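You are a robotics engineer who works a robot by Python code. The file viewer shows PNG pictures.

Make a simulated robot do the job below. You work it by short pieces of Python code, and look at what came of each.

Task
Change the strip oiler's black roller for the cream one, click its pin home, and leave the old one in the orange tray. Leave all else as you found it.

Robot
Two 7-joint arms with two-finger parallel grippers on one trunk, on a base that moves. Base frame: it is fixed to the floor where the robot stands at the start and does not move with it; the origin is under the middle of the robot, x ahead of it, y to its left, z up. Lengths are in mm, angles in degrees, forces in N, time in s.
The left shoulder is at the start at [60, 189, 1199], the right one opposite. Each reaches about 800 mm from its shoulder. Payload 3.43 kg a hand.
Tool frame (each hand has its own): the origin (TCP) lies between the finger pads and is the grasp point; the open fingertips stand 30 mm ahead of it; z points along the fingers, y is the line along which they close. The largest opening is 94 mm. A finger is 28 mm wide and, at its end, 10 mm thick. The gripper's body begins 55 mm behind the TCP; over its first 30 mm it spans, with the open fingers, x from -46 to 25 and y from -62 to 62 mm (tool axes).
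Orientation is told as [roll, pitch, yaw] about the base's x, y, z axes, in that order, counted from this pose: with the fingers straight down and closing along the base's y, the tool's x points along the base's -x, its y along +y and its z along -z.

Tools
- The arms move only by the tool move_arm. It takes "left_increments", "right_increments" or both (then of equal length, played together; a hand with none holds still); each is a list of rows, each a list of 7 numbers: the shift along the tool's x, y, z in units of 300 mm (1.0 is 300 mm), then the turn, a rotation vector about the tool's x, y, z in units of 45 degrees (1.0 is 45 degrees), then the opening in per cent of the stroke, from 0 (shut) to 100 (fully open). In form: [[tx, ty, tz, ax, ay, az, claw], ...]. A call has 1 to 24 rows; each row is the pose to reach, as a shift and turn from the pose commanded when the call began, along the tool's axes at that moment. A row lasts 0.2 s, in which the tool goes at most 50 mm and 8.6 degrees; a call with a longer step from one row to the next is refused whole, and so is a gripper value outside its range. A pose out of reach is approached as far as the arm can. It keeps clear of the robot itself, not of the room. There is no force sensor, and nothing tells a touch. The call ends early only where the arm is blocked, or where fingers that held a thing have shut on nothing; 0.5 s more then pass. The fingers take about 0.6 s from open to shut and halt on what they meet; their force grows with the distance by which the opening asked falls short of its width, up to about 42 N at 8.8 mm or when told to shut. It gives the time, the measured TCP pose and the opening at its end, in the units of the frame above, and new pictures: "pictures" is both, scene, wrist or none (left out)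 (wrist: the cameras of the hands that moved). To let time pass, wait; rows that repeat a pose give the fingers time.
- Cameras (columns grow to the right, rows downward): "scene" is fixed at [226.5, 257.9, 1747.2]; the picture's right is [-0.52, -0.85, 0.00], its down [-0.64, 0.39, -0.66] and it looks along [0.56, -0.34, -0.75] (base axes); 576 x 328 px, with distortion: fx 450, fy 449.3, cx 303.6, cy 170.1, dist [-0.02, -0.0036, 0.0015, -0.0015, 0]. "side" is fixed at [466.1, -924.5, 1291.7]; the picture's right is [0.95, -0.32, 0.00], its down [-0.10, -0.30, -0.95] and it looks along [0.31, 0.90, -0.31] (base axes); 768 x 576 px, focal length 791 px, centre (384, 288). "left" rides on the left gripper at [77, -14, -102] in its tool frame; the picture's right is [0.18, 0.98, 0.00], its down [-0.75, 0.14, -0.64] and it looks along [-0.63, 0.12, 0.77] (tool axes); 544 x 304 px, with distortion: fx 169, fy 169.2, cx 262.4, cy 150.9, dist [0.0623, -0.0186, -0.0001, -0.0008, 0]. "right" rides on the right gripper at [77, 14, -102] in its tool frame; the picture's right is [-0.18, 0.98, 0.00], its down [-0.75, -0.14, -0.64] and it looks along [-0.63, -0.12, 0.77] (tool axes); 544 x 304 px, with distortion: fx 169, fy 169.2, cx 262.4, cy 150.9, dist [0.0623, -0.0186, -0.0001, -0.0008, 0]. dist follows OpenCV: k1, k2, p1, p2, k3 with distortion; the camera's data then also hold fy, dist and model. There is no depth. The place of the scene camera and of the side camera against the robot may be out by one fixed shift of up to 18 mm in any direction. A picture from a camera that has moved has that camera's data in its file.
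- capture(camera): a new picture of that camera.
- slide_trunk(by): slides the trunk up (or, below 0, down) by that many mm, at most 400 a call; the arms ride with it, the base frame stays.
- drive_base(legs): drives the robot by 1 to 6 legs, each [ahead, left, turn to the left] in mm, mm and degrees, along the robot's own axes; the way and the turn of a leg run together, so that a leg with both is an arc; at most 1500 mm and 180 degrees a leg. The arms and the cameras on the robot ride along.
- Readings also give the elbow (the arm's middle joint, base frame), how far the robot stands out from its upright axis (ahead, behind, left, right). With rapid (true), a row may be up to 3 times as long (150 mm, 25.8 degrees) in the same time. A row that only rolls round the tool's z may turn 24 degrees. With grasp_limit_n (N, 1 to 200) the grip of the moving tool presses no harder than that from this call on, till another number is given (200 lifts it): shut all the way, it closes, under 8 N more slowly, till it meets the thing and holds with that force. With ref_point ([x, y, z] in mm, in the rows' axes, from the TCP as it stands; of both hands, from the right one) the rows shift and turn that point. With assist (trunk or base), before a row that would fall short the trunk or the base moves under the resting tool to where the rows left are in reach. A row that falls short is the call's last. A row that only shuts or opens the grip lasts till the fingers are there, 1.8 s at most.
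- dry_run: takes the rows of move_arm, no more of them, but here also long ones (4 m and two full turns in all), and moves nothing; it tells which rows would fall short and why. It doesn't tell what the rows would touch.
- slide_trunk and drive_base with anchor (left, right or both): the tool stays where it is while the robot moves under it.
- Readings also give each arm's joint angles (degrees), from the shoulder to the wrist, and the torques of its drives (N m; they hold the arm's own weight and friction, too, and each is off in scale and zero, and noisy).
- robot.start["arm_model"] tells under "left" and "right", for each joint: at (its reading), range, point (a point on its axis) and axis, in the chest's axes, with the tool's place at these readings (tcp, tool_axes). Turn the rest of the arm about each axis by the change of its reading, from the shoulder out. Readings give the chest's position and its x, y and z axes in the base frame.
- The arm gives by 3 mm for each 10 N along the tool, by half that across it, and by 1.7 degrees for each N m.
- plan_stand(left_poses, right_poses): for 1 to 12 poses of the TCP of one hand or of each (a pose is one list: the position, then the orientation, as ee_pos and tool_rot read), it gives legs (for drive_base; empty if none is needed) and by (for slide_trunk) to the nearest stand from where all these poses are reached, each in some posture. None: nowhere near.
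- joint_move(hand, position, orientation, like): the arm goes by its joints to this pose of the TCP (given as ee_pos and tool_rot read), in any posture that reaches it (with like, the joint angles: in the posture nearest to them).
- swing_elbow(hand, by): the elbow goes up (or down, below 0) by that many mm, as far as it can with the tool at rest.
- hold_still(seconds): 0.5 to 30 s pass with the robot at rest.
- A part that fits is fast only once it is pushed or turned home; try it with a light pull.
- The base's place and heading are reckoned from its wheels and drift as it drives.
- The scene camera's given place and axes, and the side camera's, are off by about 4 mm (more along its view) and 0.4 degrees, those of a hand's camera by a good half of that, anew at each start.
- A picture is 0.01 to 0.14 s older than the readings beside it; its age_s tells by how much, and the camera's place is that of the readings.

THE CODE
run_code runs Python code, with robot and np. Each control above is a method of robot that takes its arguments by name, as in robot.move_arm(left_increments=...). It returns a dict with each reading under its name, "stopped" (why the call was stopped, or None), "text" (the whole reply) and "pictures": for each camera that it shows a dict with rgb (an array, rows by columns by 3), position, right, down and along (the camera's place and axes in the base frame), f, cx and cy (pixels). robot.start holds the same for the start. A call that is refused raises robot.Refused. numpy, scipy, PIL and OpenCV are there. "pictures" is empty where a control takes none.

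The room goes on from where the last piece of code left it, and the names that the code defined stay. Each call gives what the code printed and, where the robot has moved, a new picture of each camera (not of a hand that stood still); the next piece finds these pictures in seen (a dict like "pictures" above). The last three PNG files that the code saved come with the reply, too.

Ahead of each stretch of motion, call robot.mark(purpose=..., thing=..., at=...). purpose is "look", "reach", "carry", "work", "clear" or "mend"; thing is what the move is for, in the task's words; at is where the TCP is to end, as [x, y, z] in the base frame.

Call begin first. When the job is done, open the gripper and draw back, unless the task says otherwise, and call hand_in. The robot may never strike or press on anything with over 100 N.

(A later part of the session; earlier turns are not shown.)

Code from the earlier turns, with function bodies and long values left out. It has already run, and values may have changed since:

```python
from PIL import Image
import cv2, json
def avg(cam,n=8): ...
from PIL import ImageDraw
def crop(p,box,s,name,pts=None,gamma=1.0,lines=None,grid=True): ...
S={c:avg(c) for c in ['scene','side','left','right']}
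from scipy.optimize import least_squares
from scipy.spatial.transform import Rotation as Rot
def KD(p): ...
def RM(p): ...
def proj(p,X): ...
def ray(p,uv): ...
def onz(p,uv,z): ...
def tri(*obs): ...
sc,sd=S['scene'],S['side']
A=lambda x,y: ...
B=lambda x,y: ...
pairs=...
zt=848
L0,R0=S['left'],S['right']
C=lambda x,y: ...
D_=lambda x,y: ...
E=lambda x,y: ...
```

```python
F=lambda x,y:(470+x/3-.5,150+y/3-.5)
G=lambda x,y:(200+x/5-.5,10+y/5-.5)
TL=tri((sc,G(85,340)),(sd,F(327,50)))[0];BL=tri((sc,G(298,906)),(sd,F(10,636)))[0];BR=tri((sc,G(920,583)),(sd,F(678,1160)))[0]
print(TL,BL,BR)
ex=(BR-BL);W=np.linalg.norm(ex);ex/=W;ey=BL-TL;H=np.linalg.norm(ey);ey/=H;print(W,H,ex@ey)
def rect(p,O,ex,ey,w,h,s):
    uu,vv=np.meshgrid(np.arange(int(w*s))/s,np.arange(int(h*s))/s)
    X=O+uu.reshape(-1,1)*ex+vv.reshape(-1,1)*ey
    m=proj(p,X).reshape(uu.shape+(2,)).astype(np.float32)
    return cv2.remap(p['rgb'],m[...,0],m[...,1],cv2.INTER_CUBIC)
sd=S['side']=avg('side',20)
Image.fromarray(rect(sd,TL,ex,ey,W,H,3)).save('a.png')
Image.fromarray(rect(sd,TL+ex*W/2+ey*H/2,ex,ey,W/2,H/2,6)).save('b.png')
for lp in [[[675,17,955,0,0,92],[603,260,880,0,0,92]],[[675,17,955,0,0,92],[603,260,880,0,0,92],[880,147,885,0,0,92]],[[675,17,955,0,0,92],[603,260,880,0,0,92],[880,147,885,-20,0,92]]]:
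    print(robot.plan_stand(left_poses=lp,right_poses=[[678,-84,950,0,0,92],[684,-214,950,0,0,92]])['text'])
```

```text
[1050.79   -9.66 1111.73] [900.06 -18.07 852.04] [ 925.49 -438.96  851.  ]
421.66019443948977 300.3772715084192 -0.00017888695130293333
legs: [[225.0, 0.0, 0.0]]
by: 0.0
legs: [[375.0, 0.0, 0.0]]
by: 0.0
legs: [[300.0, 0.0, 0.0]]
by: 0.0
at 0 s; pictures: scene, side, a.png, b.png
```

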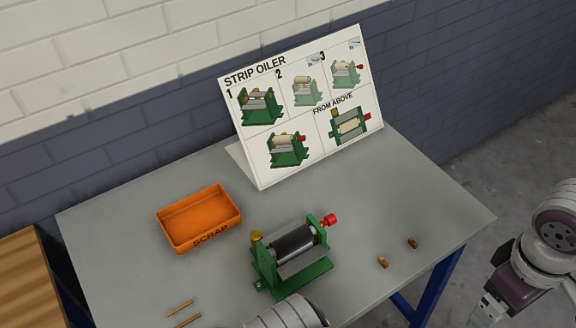

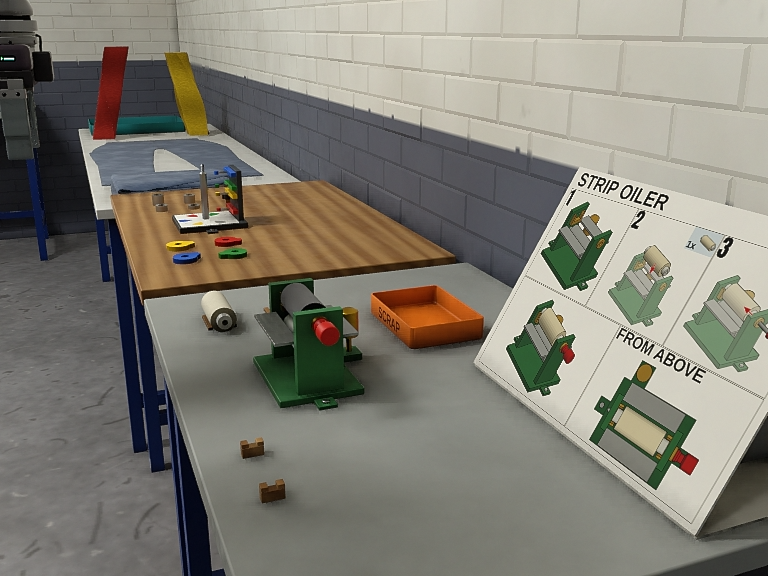

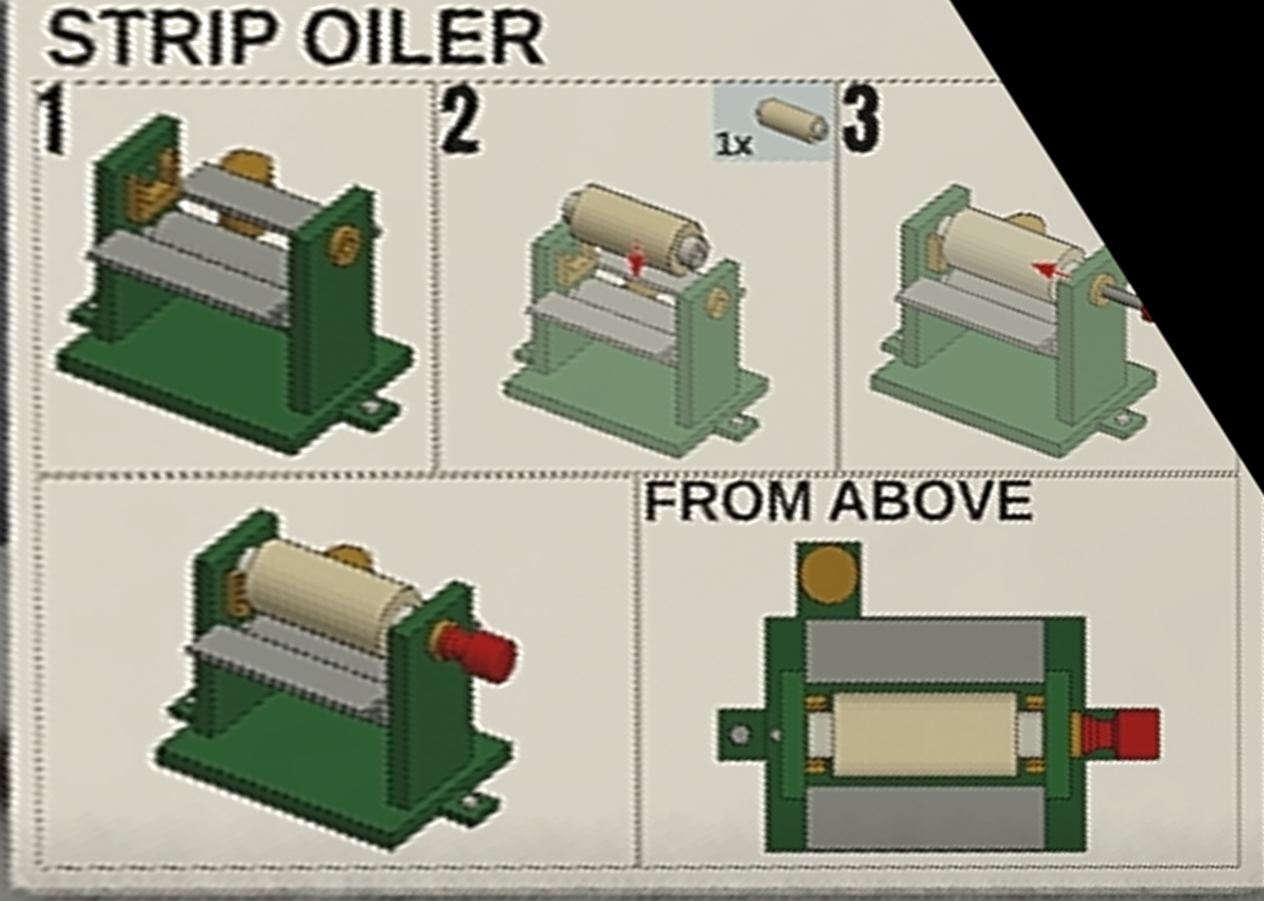

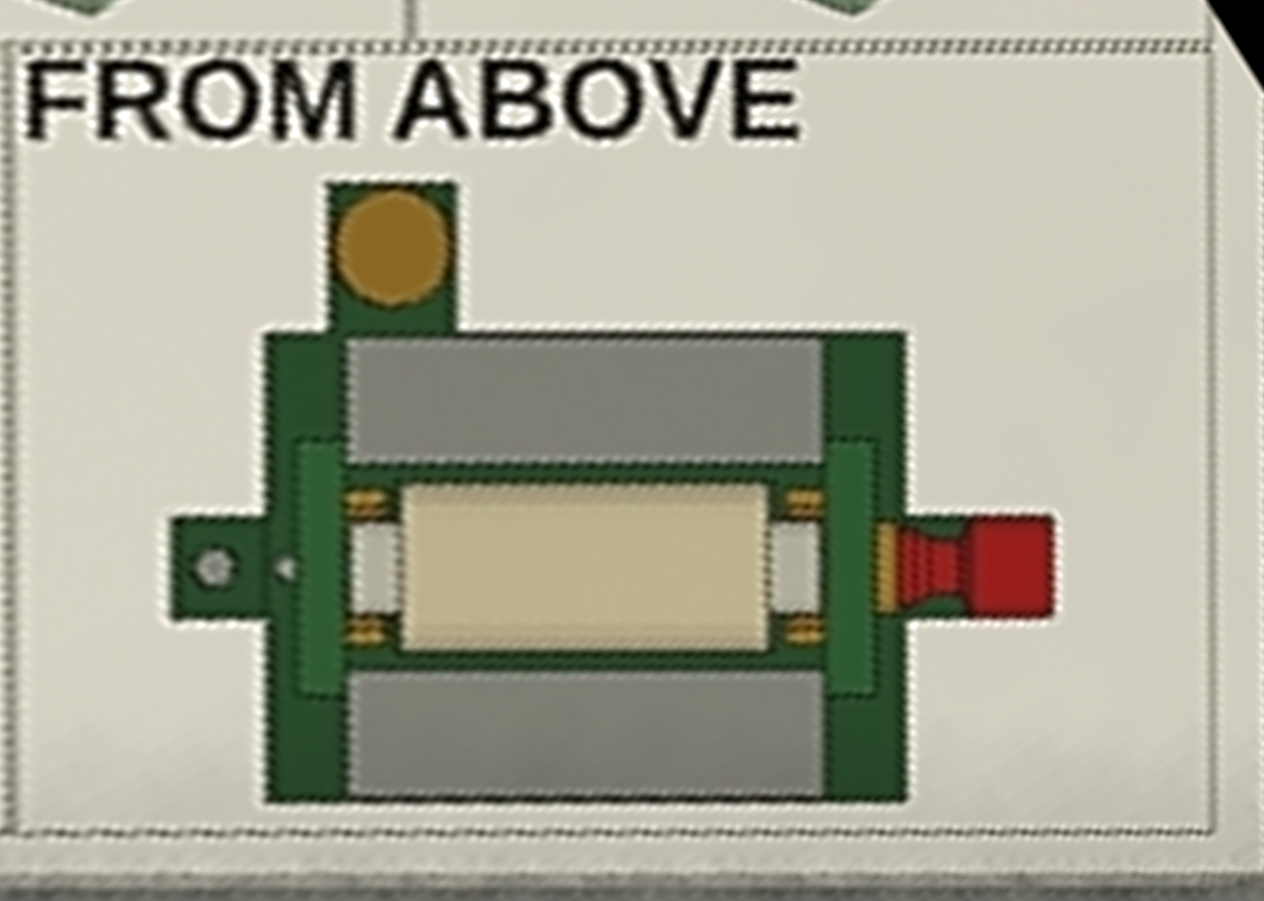

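```python
AM=robot.start['arm_model']
R00=np.diag([-1.,1,-1])
def Rrpy(r): return Rot.from_euler('xyz',r,degrees=True).as_matrix()@R00
def rpy(R): return Rot.from_matrix(R@R00).as_euler('xyz',degrees=True)
def fk(h,q):
    m=AM[h];R=np.eye(3);t=np.zeros(3);pts=[]
    for i in range(7):
        a=np.array(m['axis'][i]);a/=np.linalg.norm(a);p=np.array(m['point'][i]);pts.append(R@p+t)
        Ri=Rot.from_rotvec(a*np.radians(q[i]-m['at'][i])).as_matrix()
        t=R@(p-Ri@p)+t;R=R@Ri
    return R@np.array(m['tcp'])+t,R@np.array(m['tool_axes']).T,np.array(pts)
def ik(h,pos,R,chest,q0=None):
    m=AM[h];lo,hi=np.array(m['range']).T
    q0=np.array(m['at']) if q0 is None else q0
    def f(q):
        p,Rq,_=fk(h,q); return np.r_[p+chest-pos,300*Rot.from_matrix(Rq@R.T).as_rotvec(),0.003*(q-q0)]
    s=least_squares(f,np.clip(q0,lo+.1,hi-.1),bounds=(lo,hi)); return s.x,np.linalg.norm(s.fun[:6])
for dx in (250,300,330):
  for dz in (0,80):
    ch=np.array([dx,0,1198.+dz]);print('--',dx,dz)
    for h,p,r in [('right',[678,-84,948],[0,0,92]),('right',[678,-84,1050],[0,0,92]),('left',[675,17,966],[0,0,-88]),('left',[675,17,1050],[0,0,-88]),('left',[603,260,886],[0,0,-88]),('left',[872,150,888],[10,0,-88]),('left',[872,150,888],[18,0,-88]),('left',[860,150,950],[22,0,-88])]:
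        q,e=ik(h,np.array(p),Rrpy(r),ch);print(h,p,r,q.round(0),round(e,1))
print(Rrpy([18,0,-88])[:,2])
```

```text
-- 250 0
right [678, -84, 948] [0, 0, 92] [-16.  36.  21. 100.   0.  24. -76.] 0.0
right [678, -84, 1050] [0, 0, 92] [-16.  24.  15. 104.   0.  38. -76.] 0.0
left [675, 17, 966] [0, 0, -88] [-25.  35.  21.  95.   0.  29. -63.] 0.0
left [675, 17, 1050] [0, 0, -88] [-25.  26.  16.  97.   0.  41. -63.] 0.0
left [603, 260, 886] [0, 0, -88] [  14.   32.   37.  106.   -0.    5. -102.] 0.0
left [872, 150, 888] [10, 0, -88] [ -4.  71.   6.  58.  -2.  35. -82.] 0.0
left [872, 150, 888] [18, 0, -88] [ -5.  65.  10.  67.  -6.  21. -78.] 0.0
left [860, 150, 950] [22, 0, -88] [ -5.  52.  12.  78. -10.  16. -74.] 0.0
-- 250 80
right [678, -84, 948] [0, 0, 92] [-16.  48.  23.  94.   0.  15. -76.] 0.0
right [678, -84, 1050] [0, 0, 92] [-16.  33.  20. 101.   0.  26. -76.] 0.0
left [675, 17, 966] [0, 0, -88] [-25.  46.  24.  89.   0.  21. -63.] 0.0
left [675, 17, 1050] [0, 0, -88] [-25.  34.  21.  95.   0.  30. -63.] 0.0
left [603, 260, 886] [0, 0, -88] [ 14.  43.  46.  91. -51.   0. -51.] 0.0
left [872, 150, 888] [10, 0, -88] [ -4.  85.   3.  49.  -2.  33. -82.] 0.0
left [872, 150, 888] [18, 0, -88] [ -5.  79.   7.  58.  -7.  18. -77.] 0.0
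left [860, 150, 950] [22, 0, -88] [ -5.  65.  10.  74. -16.  10. -68.] 0.0
-- 300 0
right [678, -84, 948] [0, 0, 92] [-18.  28.  26. 109.   0.  17. -74.] 0.0
right [678, -84, 1050] [0, 0, 92] [-18.  16.  18. 113.   0.  33. -74.] 0.0
left [675, 17, 966] [0, 0, -88] [-29.  28.  26. 104.   0.  23. -60.] 0.0
left [675, 17, 1050] [0, 0, -88] [-29.  18.  20. 107.   0.  36. -60.] 0.0
left [603, 260, 886] [0, 0, -88] [  16.   26.   44.  112.    0.   -2. -104.] 0.0
left [872, 150, 888] [10, 0, -88] [ -5.  59.  13.  73.  -3.  24. -81.] 0.0
left [872, 150, 888] [18, 0, -88] [ -5.  57.  13.  82. -12.  10. -71.] 0.0
left [860, 150, 950] [22, 0, -88] [ -6.  46.  12.  93. -24.   7. -59.] 0.0
-- 300 80
right [678, -84, 948] [0, 0, 92] [-18.  41.  30. 101.   0.   8. -74.] 0.0
right [678, -84, 1050] [0, 0, 92] [-18.  25.  25. 110.   0.  20. -74.] 0.0
left [675, 17, 966] [0, 0, -88] [-29.  39.  30.  97.   0.  14. -60.] 0.0
left [675, 17, 1050] [0, 0, -88] [-29.  27.  26. 104.   0.  24. -60.] 0.0
left [603, 260, 886] [0, 0, -88] [  16.   42.   47.  100.    0.  -10. -104.] 0.0
left [872, 150, 888] [10, 0, -88] [ -5.  73.  12.  65.  -3.  20. -80.] 0.0
left [872, 150, 888] [18, 0, -88] [ -5.  72.   9.  76. -23.   6. -60.] 0.0
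left [860, 150, 950] [22, 0, -88] [ -6.  49.  32.  74. -46.   4. -37.] 0.0
-- 330 0
right [678, -84, 948] [0, 0, 92] [-20.  24.  30. 113.   0.  13. -72.] 0.0
right [678, -84, 1050] [0, 0, 92] [-20.  11.  20. 119.   0.  30. -72.] 0.0
left [675, 17, 966] [0, 0, -88] [-31.  24.  29. 108.   0.  20. -57.] 0.0
left [675, 17, 1050] [0, 0, -88] [-31.  14.  22. 112.   0.  33. -57.] 0.0
left [603, 260, 886] [0, 0, -88] [ 18.  10.  65. 105. -53.   0. -54.] 0.0
left [872, 150, 888] [10, 0, -88] [ -5.  54.  17.  81.  -4.  19. -79.] 0.0
left [872, 150, 888] [18, 0, -88] [ -6.  55.  12.  91. -30.   5. -53.] 0.0
left [860, 150, 950] [22, 0, -88] [ -6.  36.  26.  93. -42.   4. -41.] 0.0
-- 330 80
right [678, -84, 948] [0, 0, 92] [-20.  46.  20. 115. -42.  -0. -30.] 0.0
right [678, -84, 1050] [0, 0, 92] [-20.  21.  28. 115.   0.  16. -72.] 0.0
left [675, 17, 966] [0, 0, -88] [-31.  36.  33. 101.   0.  10. -57.] 0.0
left [675, 17, 1050] [0, 0, -88] [-31.  23.  28. 108.   0.  20. -57.] 0.0
left [603, 260, 886] [0, 0, -88] [  18.   39.   53.  102.    0.  -14. -106.] 0.0
left [872, 150, 888] [10, 0, -88] [ -5.  68.  16.  73.  -5.  14. -78.] 0.0
left [872, 150, 888] [18, 0, -88] [ -6.  60.  30.  70. -45.   3. -38.] 0.0
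left [860, 150, 950] [22, 0, -88] [ -6.  36.  53.  66. -49.   4. -34.] 0.0
[ 0.31  0.01 -0.95]
at 0 s; pictures: none, as the robot has not moved
```

```python
robot.mark(purpose="reach",thing="strip oiler's pin",at=[581,-128,1162])
r=robot.drive_base(legs=[[255,0,0]]);print(r['text'])
S1={c:avg(c) for c in ['scene','side','left','right']}
print({a:b for a,b in S1['scene'].items() if a!='rgb'})
crop(S1['left'],(0,0,400,200),3,'a.png')
crop(S1['right'],(144,0,544,200),3,'b.png')
```

```text
time: 2.3
left_ee_pos: [625.8, 190.6, 1167.0]
left_tool_rot: [-0.1, 0.2, -0.1]
left_gripper_width: 93.8
left_joint angles: [0.6, 0.2, 12.0, 114.4, 0.0, 53.5, -0.6]
left_joint torques: [-0.17, -8.13, -6.64, -4.74, 0.06, -0.03, 0.03]
left_elbow: [388.0, 189.8, 1503.6]
right_ee_pos: [584.3, -129.4, 1159.8]
right_tool_rot: [0.0, 0.3, -0.1]
right_gripper_width: 94.0
right_joint angles: [-12.8, -4.1, 10.3, 123.0, 0.0, 50.9, 12.8]
right_joint torques: [0.23, -5.51, -7.36, -3.92, 0.05, 0.1, 0.04]
right_elbow: [356.7, -180.6, 1510.5]
trunk travel left (down, up): [-771.0, 219.0]
robot x, y, heading: [256.0, -1.1, 0.1]
stands out: [414.0, 243.0, 255.0, 267.0]
chest position: [259.2, 0.1, 1198.6]
chest axes: [[1.0, -0.0021, -0.0016], [0.0021, 1.0, -0.0001], [0.0016, 0.0001, 1.0]]
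{'position': array([ 226.5,  257.9, 1747.2]), 'right': array([-0.52, -0.85,  0.  ]), 'down': array([-0.64,  0.39, -0.66]), 'along': array([ 0.56, -0.34, -0.75]), 'f': 450.0, 'cx': 303.6, 'cy': 170.1, 'fy': 449.3, 'dist': array([-0.02, -0.  ,  0.  , -0.  ,  0.  ]), 'model': 'radial', 'age_s': 0.089}
at 2 s; pictures: scene, right, left, side, a.png, b.png
```

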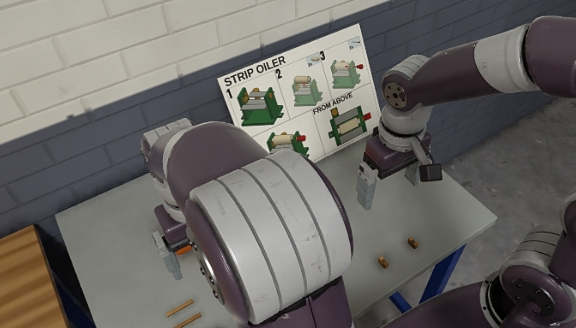

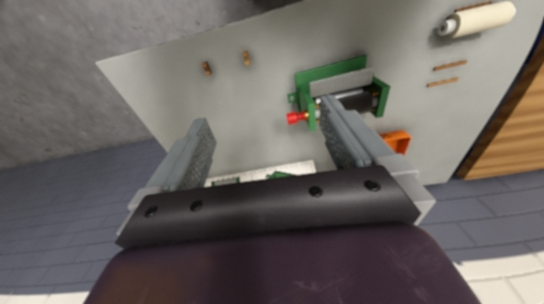

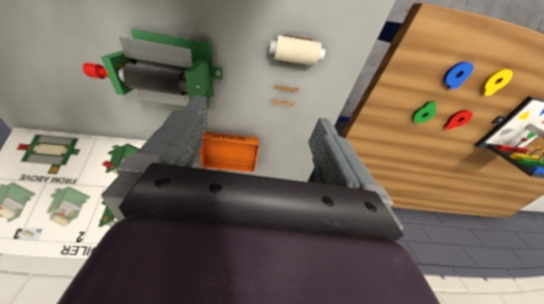

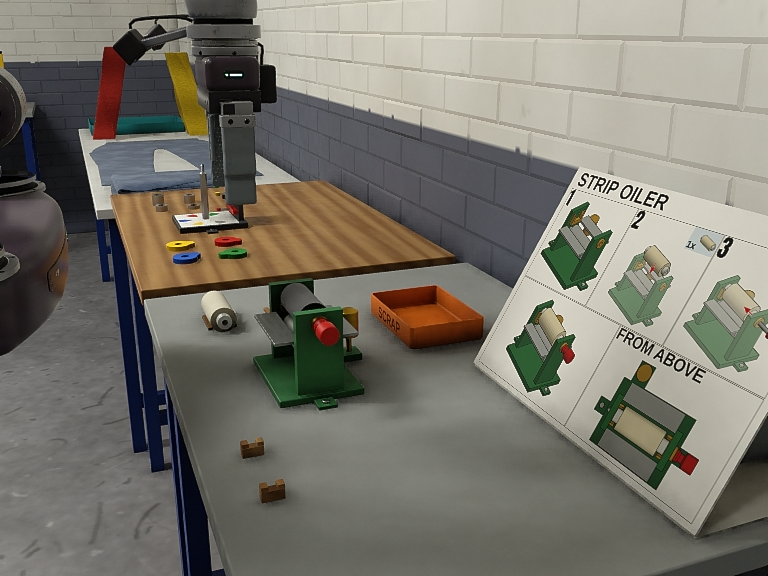

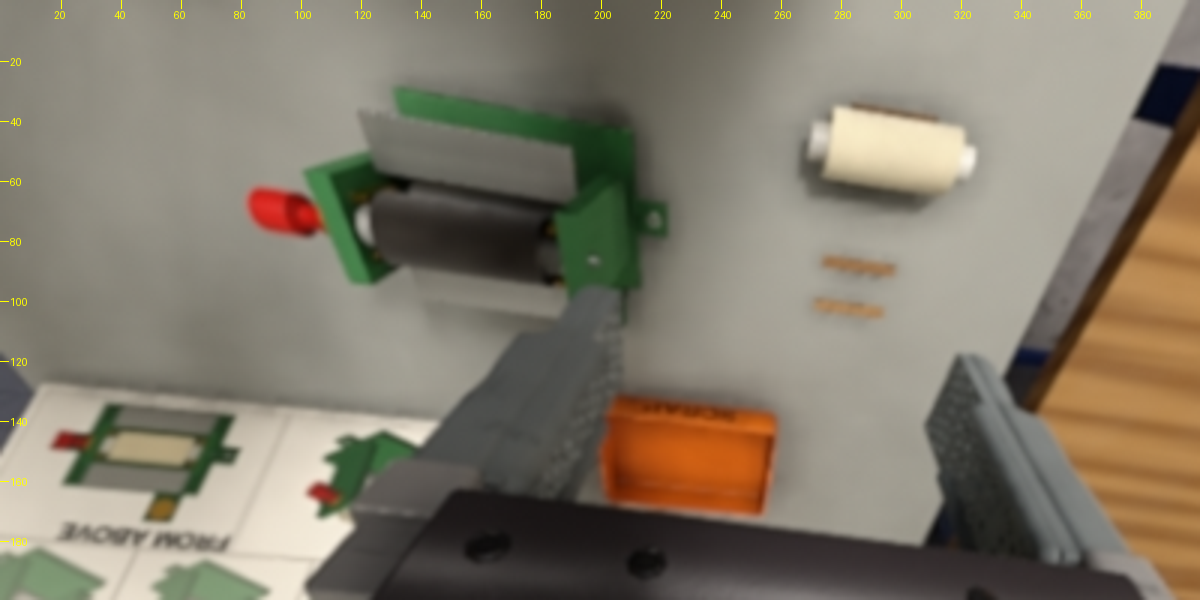

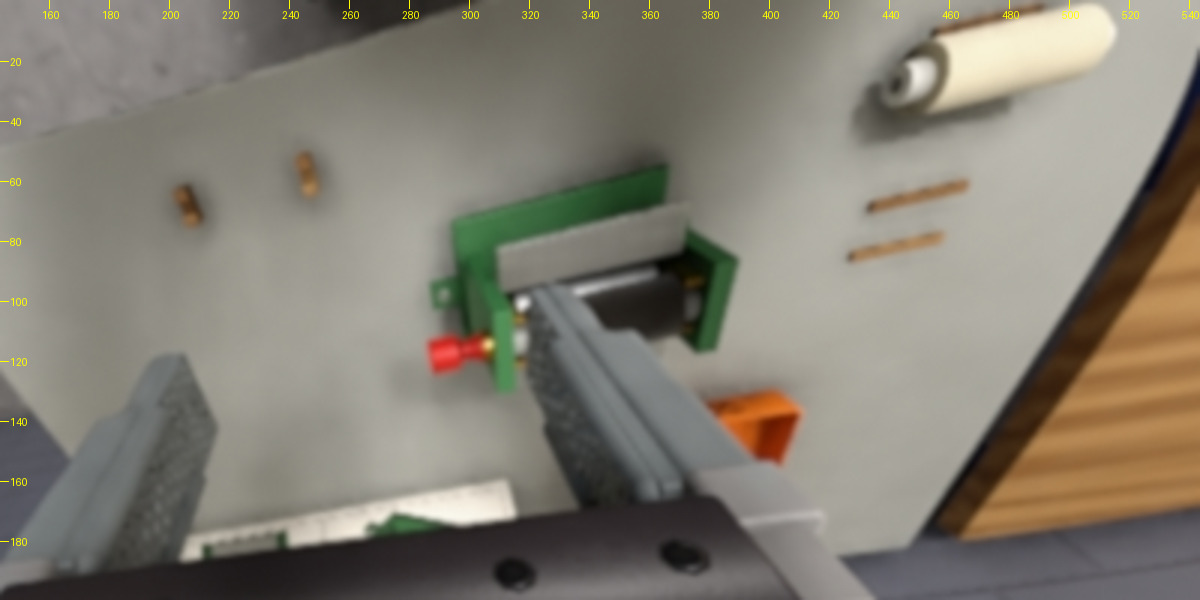

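```python
L1,R1=S1['left'],S1['right']
crop(L1,(75,20,230,115),8,'a.png')
crop(R1,(275,45,400,140),9,'b.png')
Ha=lambda x,y:(x/3-.5,y/3-.5);Hb=lambda x,y:(144+x/3-.5,y/3-.5)
for k,a,b in [('plate front R',Ha(358,111),Hb(497,247)),('plate front L',Ha(572,147),Hb(688,203)),('base front R',Ha(394,88),Hb(452,222)),('base front L',Ha(634,131),Hb(668,165)),('cream',Ha(809,141),Hb(897,85))]:
    print(k,*tri((L1,a),(R1,b)))
crop(S1['side'],(100,0,300,230),5,'c.png',pts=proj(sd,[np.array(r['right_ee_pos'])+[a,b,-30] for a in(-14,14) for b in(-57,-47,47,57)]))
```

```text
plate front R [632.8  -47.08 922.16] [array([ 0. , -0.6]), array([-0. ,  0.5])]
plate front L [628.16  65.36 922.84] [array([-0. ,  0.4]), array([ 0.1, -0.4])]
base front R [632.72 -66.13 852.11] [array([ 0. , -0.1]), array([-0.,  0.])]
base front L [625.94  84.43 850.76] [array([ 0., -0.]), array([-0.,  0.])]
cream [604.97 203.1  867.85] [array([ 0.3, -0.9]), array([-0.4,  1. ])]
at 2 s; pictures: a.png, b.png, c.png
```

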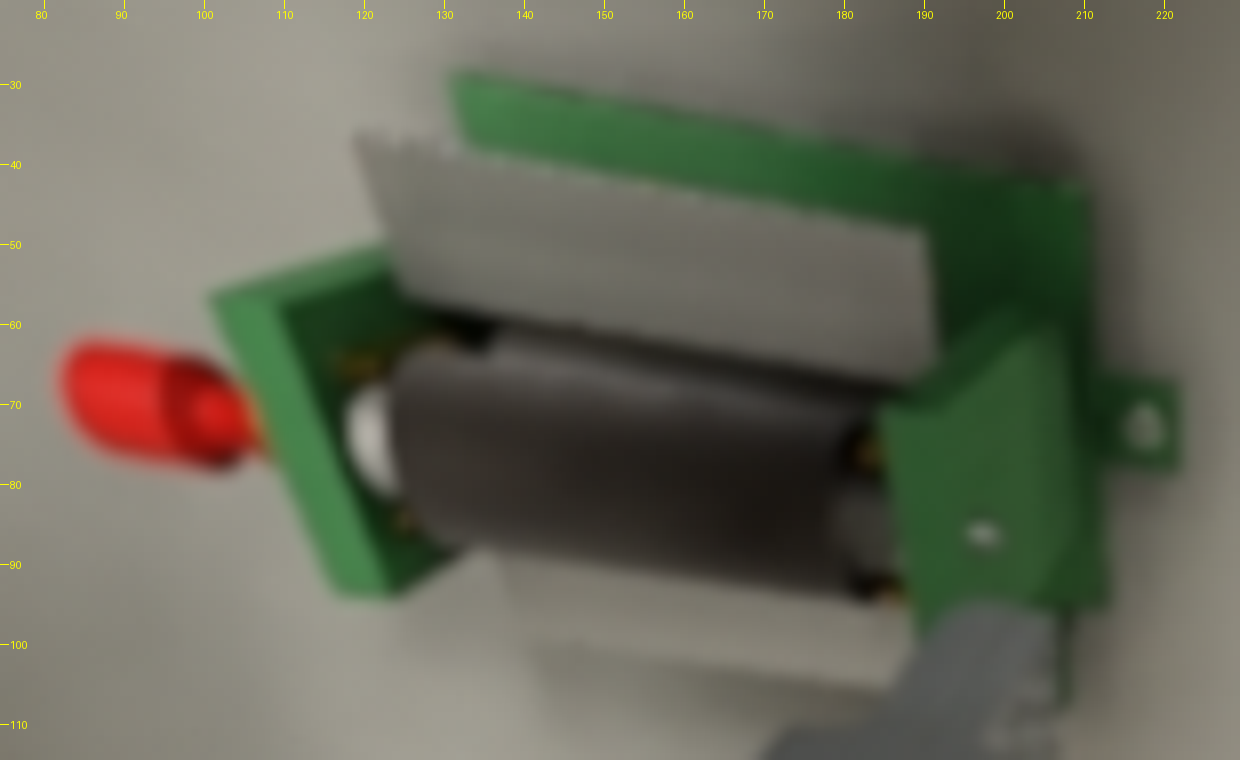

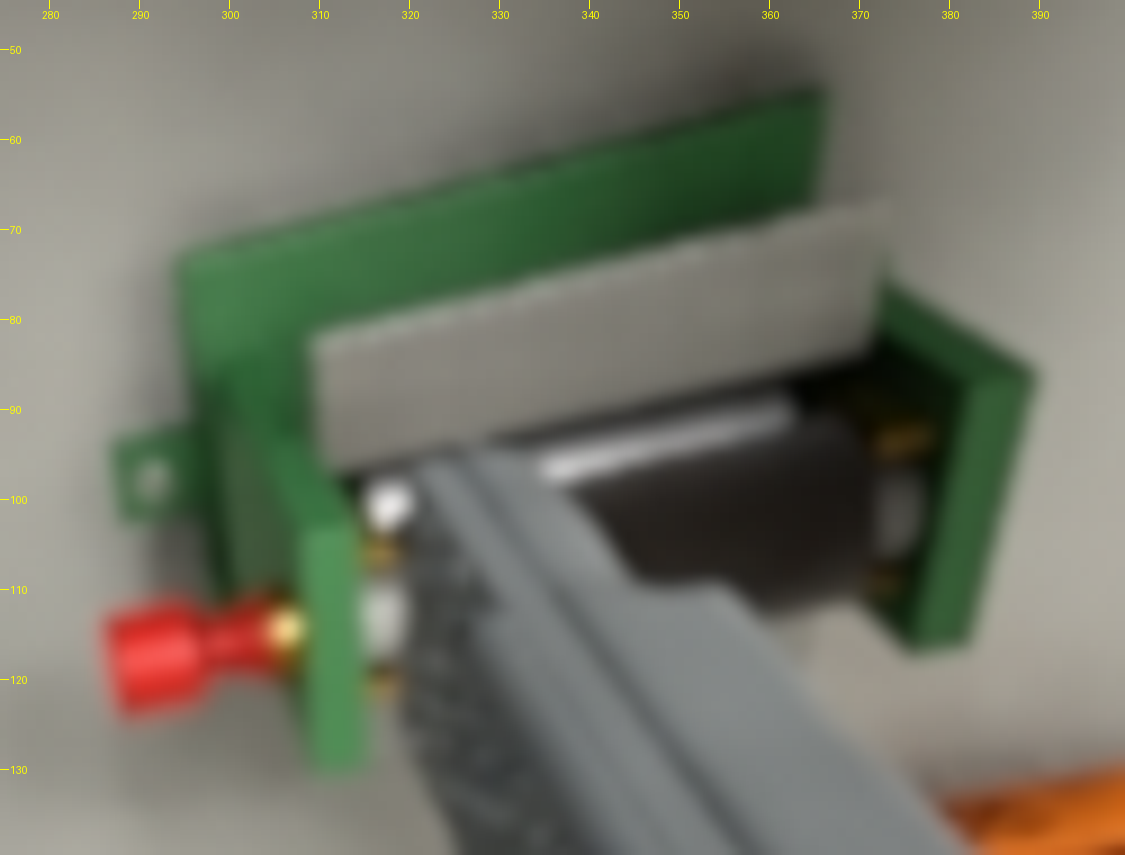

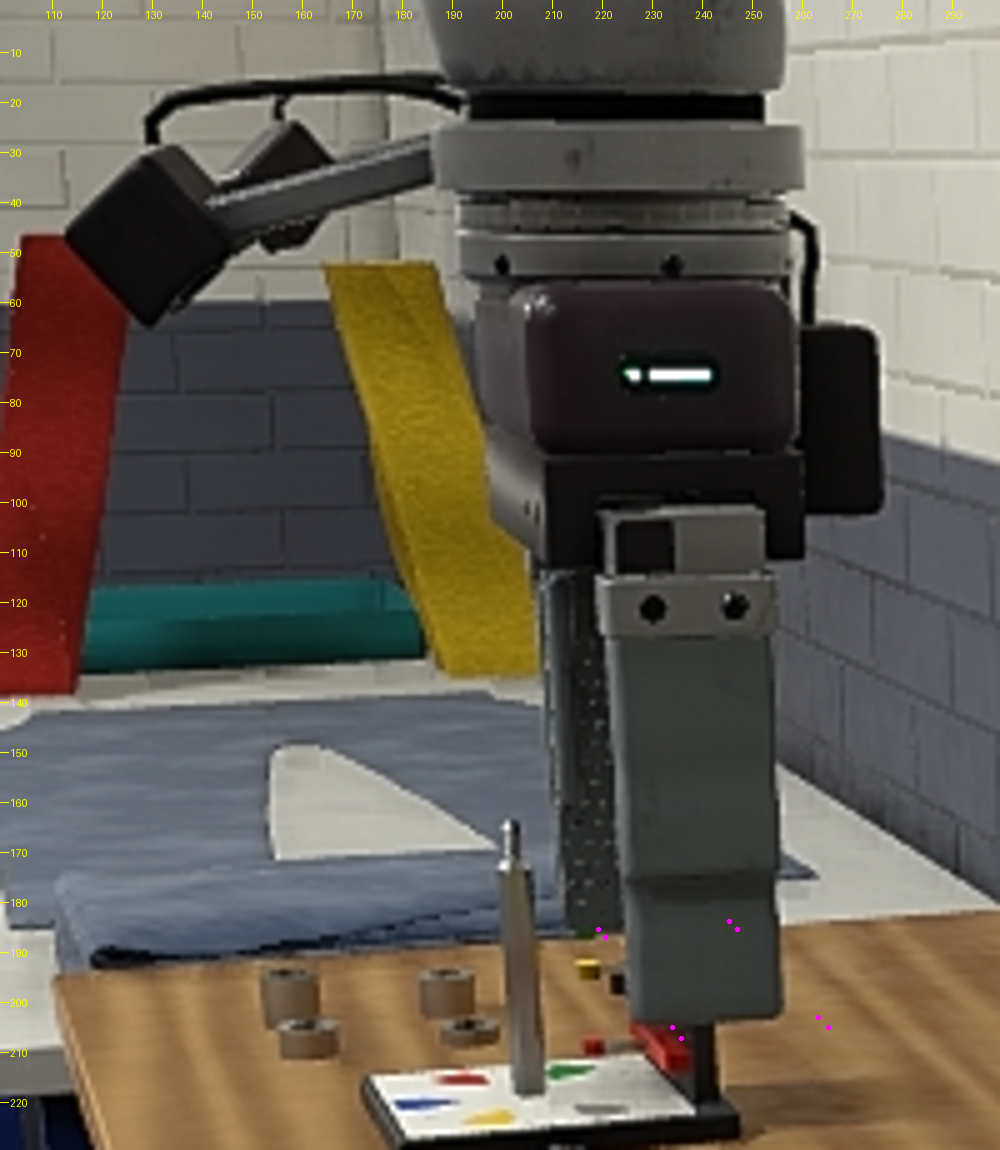

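```python
La=lambda x,y:(75+x/8-.5,20+y/8-.5);Ra=lambda x,y:(275+x/9-.5,45+y/9-.5)
# model point: (u,v,level)
OBS=[]
def add(cam,p,lst,sig=0.6):
    for m,uv in lst: OBS.append((cam,p,m,np.array(uv),sig))
mp={'knobend':(0,-110,'a'),'R cheek top front outer':(-30,-68,'t'),'R cheek top front inner':(-30,-56,'t'),'R cheek top back outer':(30,-68,'t'),'R cheek top back inner':(30,-56,'t'),
'L cheek top front outer':(-30,68,'t'),'L cheek top front inner':(-30,56,'t'),'L cheek top back outer':(30,68,'t'),'L cheek top back inner':(30,56,'t'),
'base front R top':(-55,-75,'b'),'base front L top':(-55,75,'b'),'base front R bot':(-55,-75,'g'),'plate front L':(-55,56,'p'),'plate front R':(-55,-56,'p')}
add('scene',sc,[(mp[k],pairs[k][0]) for k in mp]);add('side',sd,[(mp[k],pairs[k][1]) for k in mp])
add('left',L1,[((-55,-75,'b'),La(446,68)),((-55,75,'b'),La(1090,186)),((-55,-56,'p'),La(352,133)),((-55,56,'p'),La(928,232)),((-30,-68,'t'),La(204,295)),((-30,-56,'t'),La(277,306)),((30,-68,'t'),La(335,597)),((30,-56,'t'),La(397,600)),((-30,56,'t'),La(877,402)),((0,71,'a'),La(983,533))])
add('right',R1,[((-55,-75,'b'),Ra(174,257)),((-55,75,'b'),Ra(829,85)),((-55,-56,'p'),Ra(310,337)),((-55,56,'p'),Ra(893,198)),((-30,68,'t'),Ra(1040,371)),((30,68,'t'),Ra(970,648)),((30,56,'t'),Ra(908,657)),((-30,56,'t'),Ra(970,383)),((30,-68,'t'),Ra(312,777)),((30,-56,'t'),Ra(366,770)),((0,-110,'a'),Ra(110,668))])
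def adj(p,d):
    q=dict(p);M=RM(p);q['position']=p['position']+M.T@d[:3];M2=Rot.from_rotvec(np.radians(d[3:6])).as_matrix().T@M
    q['right'],q['down'],q['along']=M2;return q
CI={'left':8,'right':14,'scene':20,'side':26}
def cam(x,c,p):
    q=adj(p,x[CI[c]:CI[c]+6])
    if c in('scene','side'): q['position']=q['position']+x[32:35]
    return q
def Wp(x,m):
    lv={'a':0,'t':x[4],'p':x[5],'b':x[6],'g':x[7]}
    w=lv[m[2]] if isinstance(m[2],str) else m[2]
    return x[:3]+Rot.from_euler('z',x[3],degrees=True).apply([m[0],m[1],w])
def resid(x):
    o=[(proj(cam(x,c,p),Wp(x,m))[0]-uv)/s for c,p,m,uv,s in OBS]
    pr=[x[8:11]/1.5,x[11:14]/.2,x[14:17]/1.5,x[17:20]/.2,x[20:23]/4,x[23:26]/.35,x[26:29]/4,x[29:32]/.35,x[32:35]/12]
    return np.concatenate(o+pr)
X=np.zeros(35);X[:8]=[684,10,945,2.6,15,-24,-92,-100]
def solve():
    global X
    s=least_squares(resid,X,loss='soft_l1');X=s.x;sg=np.sqrt(np.diag(np.linalg.inv(s.jac.T@s.jac)))
    print(X[:8],sg[:8]);print('L',X[8:14],'R',X[14:20],'\nsc',X[20:26],'sd',X[26:32],X[32:]);return s
s=solve();print(s.fun[:2*len(OBS)].reshape(-1,2).T.round(1))
```

```text
[ 683.33   11.32  949.15    2.69   15.31  -23.18  -92.53 -100.24] [1.57 1.57 1.93 0.2  0.79 1.03 1.09 1.25]
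L [-0.17  0.04 -0.82  0.01 -0.07 -0.1 ] R [ 0.43 -0.24  0.75 -0.03  0.03  0.02] 
sc [-2.32 -2.03  0.66  0.05 -0.33 -0.07] sd [-1.51  0.82 -2.42 -0.22  0.05 -0.02] [  5.02 -10.12   5.92]
[[-1.3 -0.1 -0.5  0.  -0.3 -0.8  0.4 -0.1  1.1  0.1 -0.6  0.4  0.1  2.8  0.2  0.  -0.3  0.3  0.1  0.3  0.3  0.2 -0.2 -0.4  0.9  0.  -0.5 -1.1  0.1
  -0.6 -0.9 -1.3  0.4 -0.5  0.5  0.   0.6  2.3  0.5  0.7  0.5 -0.3 -0.2 -0.2 -0.3 -0.4  0.4  0.3 -0.5]
 [ 0.1 -0.3  0.2  0.1  0.2 -0.3 -1.3  0.6  0.2  0.7  0.7 -0.1 -0.4 -0.7 -0.1 -0.3  0.  -0.3 -0.4  0.2 -0.1  0.   0.1  0.2  0.1  0.1 -0.3  1.1  1.1
   0.6 -1.7 -1.3 -0.3 -0.3 -0.   1.1  0.1  0.5  0.9  0.7 -0.1 -1.4 -0.5 -0.1  0.6  0.2 -0.1 -0.7  0.3]]
at 2 s; pictures: none, as the robot has not moved
```

```python
from scipy.spatial.transform import Slerp
last=r
CMD={h:[np.array(r[h+'_ee_pos']),Rrpy(r[h+'_tool_rot']),100.] for h in('left','right')}
def meas(h): return np.array(last[h+'_ee_pos']),Rrpy(last[h+'_tool_rot'])
def sync(h): CMD[h][0],CMD[h][1]=meas(h)
def rows(h,poses):
    p0,R0_,_=CMD[h]
    return [list(map(float,np.r_[R0_.T@(p-p0)/300,np.degrees(Rot.from_matrix(R0_.T@R).as_rotvec())/45,g])) for p,R,g in poses]
def ease(n,k=0.6):
    t=np.arange(1,n+1)/n; return (1-k)*t+k*(.5-.5*np.cos(np.pi*t))
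def rounded(P,rad):
    P=[np.array(p,float) for p in P];out=[P[0]]
    for i in range(1,len(P)-1):
        a,b,c=P[i-1:i+2];la,lc=np.linalg.norm(a-b),np.linalg.norm(c-b)
        s=b+(a-b)*min(rad/la,.5);e=b+(c-b)*min(rad/lc,.5)
        out+=[(1-t)**2*s+2*t*(1-t)*b+t*t*e for t in np.linspace(0,1,12)]
    out.append(P[-1]);return np.array(out)
def path(h,wps,R1=None,g=None,n=10,rad=40,rspan=(0,1),gspan=(0,1),k=0.6):
    p0,R0_,g0=CMD[h];R1=R0_ if R1 is None else R1;g=g0 if g is None else g
    Q=rounded([p0]+list(wps),rad);d=np.r_[0,np.cumsum(np.linalg.norm(np.diff(Q,axis=0),axis=1))+1e-9];d/=d[-1]
    sl=Slerp([0,1],Rot.from_matrix([R0_,R1]));f=lambda s,sp:float(np.clip((s-sp[0])/(sp[1]-sp[0]),0,1))
    return [(np.array([np.interp(s,d,Q[:,j]) for j in range(3)]),sl(f(s,rspan)).as_matrix(),g0+(g-g0)*f(s,gspan)) for s in ease(n,k)]
def dry(**ps):
    print(robot.dry_run(**{h+'_increments':rows(h,p) for h,p in ps.items()})['text'])
def go(kw={},**ps):
    global last
    last=robot.move_arm(**{h+'_increments':rows(h,p) for h,p in ps.items()},**kw)
    print('t',last['time'],'stopped',last['stopped'],'chest',last['chest position'])
    if last['stopped']: print(last['text'])
    for h,p in ps.items(): CMD[h]=[np.array(p[-1][0]),p[-1][1],p[-1][2]]
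    for h in('left','right'):
        print(h,last[h+'_ee_pos'],last[h+'_tool_rot'],last[h+'_gripper_width'],'| cmd',CMD[h][0],rpy(CMD[h][1]),'\n   q',last[h+'_joint angles'],'tau',last[h+'_joint torques'])
W=lambda u,v,w:Wp(X,(u,v,w))
RR=Rrpy([0,0,90+X[3]]);RL=Rrpy([0,0,-90+X[3]])
pr=path('right',[W(0,-100,110),W(0,-100,65)],RR,60,n=15,k=.4,rspan=(0,.95))
pl=path('left',[W(0,110,125)],RL,72,n=15,k=.4)
dry(left=pl,right=pr)
robot.mark(purpose="reach",thing="pin's red knob",at=list(map(float,W(0,-100,0))))
go(left=pl,right=pr)
S2={c:avg(c) for c in ['scene','side','left','right']}
def wire(x=None):
    x=X if x is None else x
    L=[]
    for sg in(1,-1):
        L.append([(-30,56*sg,'t'),(30,56*sg,'t'),(30,68*sg,'t'),(-30,68*sg,'t'),(-30,56*sg,'t')])
        L.append([(55*sg,-56,'p'),(55*sg,56,'p'),(24.5*sg,56,'p'),(24.5*sg,-56,'p'),(55*sg,-56,'p')])
    L.append([(-55,-75,'b'),(55,-75,'b'),(55,75,'b'),(-55,75,'b'),(-55,-75,'b')])
    out=[]
    for l in L:
        P=[Wp(x,m) for m in l];out.append(np.concatenate([np.linspace(P[i],P[i+1],6) for i in range(len(P)-1)]))
    return out
def circ(v,r,u=0,w=0): return np.array([W(u+r*np.cos(t),v,w+r*np.sin(t)) for t in np.linspace(0,2*np.pi,33)])
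def show(c,p,box,s,name,extra=[],**k):
    q=cam(X,c,p);crop(p,box,s,name,lines=[proj(q,l) for l in wire()+list(extra)],**k)
crop(S2['right'],(180,40,360,190),7,'a.png')
crop(S2['left'],(180,60,360,190),7,'b.png')
show('right',S2['right'],(180,40,360,190),6,'c.png',[circ(-110,12),circ(-90,12)])
```

```text
every row is in reach
t 6.8 stopped None chest [259.0, 0.1, 1198.7]
left [675.5, 122.7, 1075.1] [0.1, 0.1, -87.4] 67.1 | cmd [ 678.17  121.2  1074.15] [  0.     0.   -87.31] 
   q [-10.4, 15.7, 18.1, 105.7, -0.2, 40.2, -76.8] tau [-0.4, -11.32, -7.92, -3.92, 0.04, 0.01, 0.05]
right [685.7, -88.8, 1016.0] [-0.1, 0.2, 92.4] 58.0 | cmd [ 688.02  -88.57 1014.15] [ 0.    0.   92.69] 
   q [-15.5, 25.9, 18.5, 102.7, -0.4, 32.7, -76.6] tau [0.72, -10.21, -9.45, -3.39, 0.09, 0.15, -0.01]
at 7 s; pictures: scene, right, left, side, a.png, b.png, c.png
```

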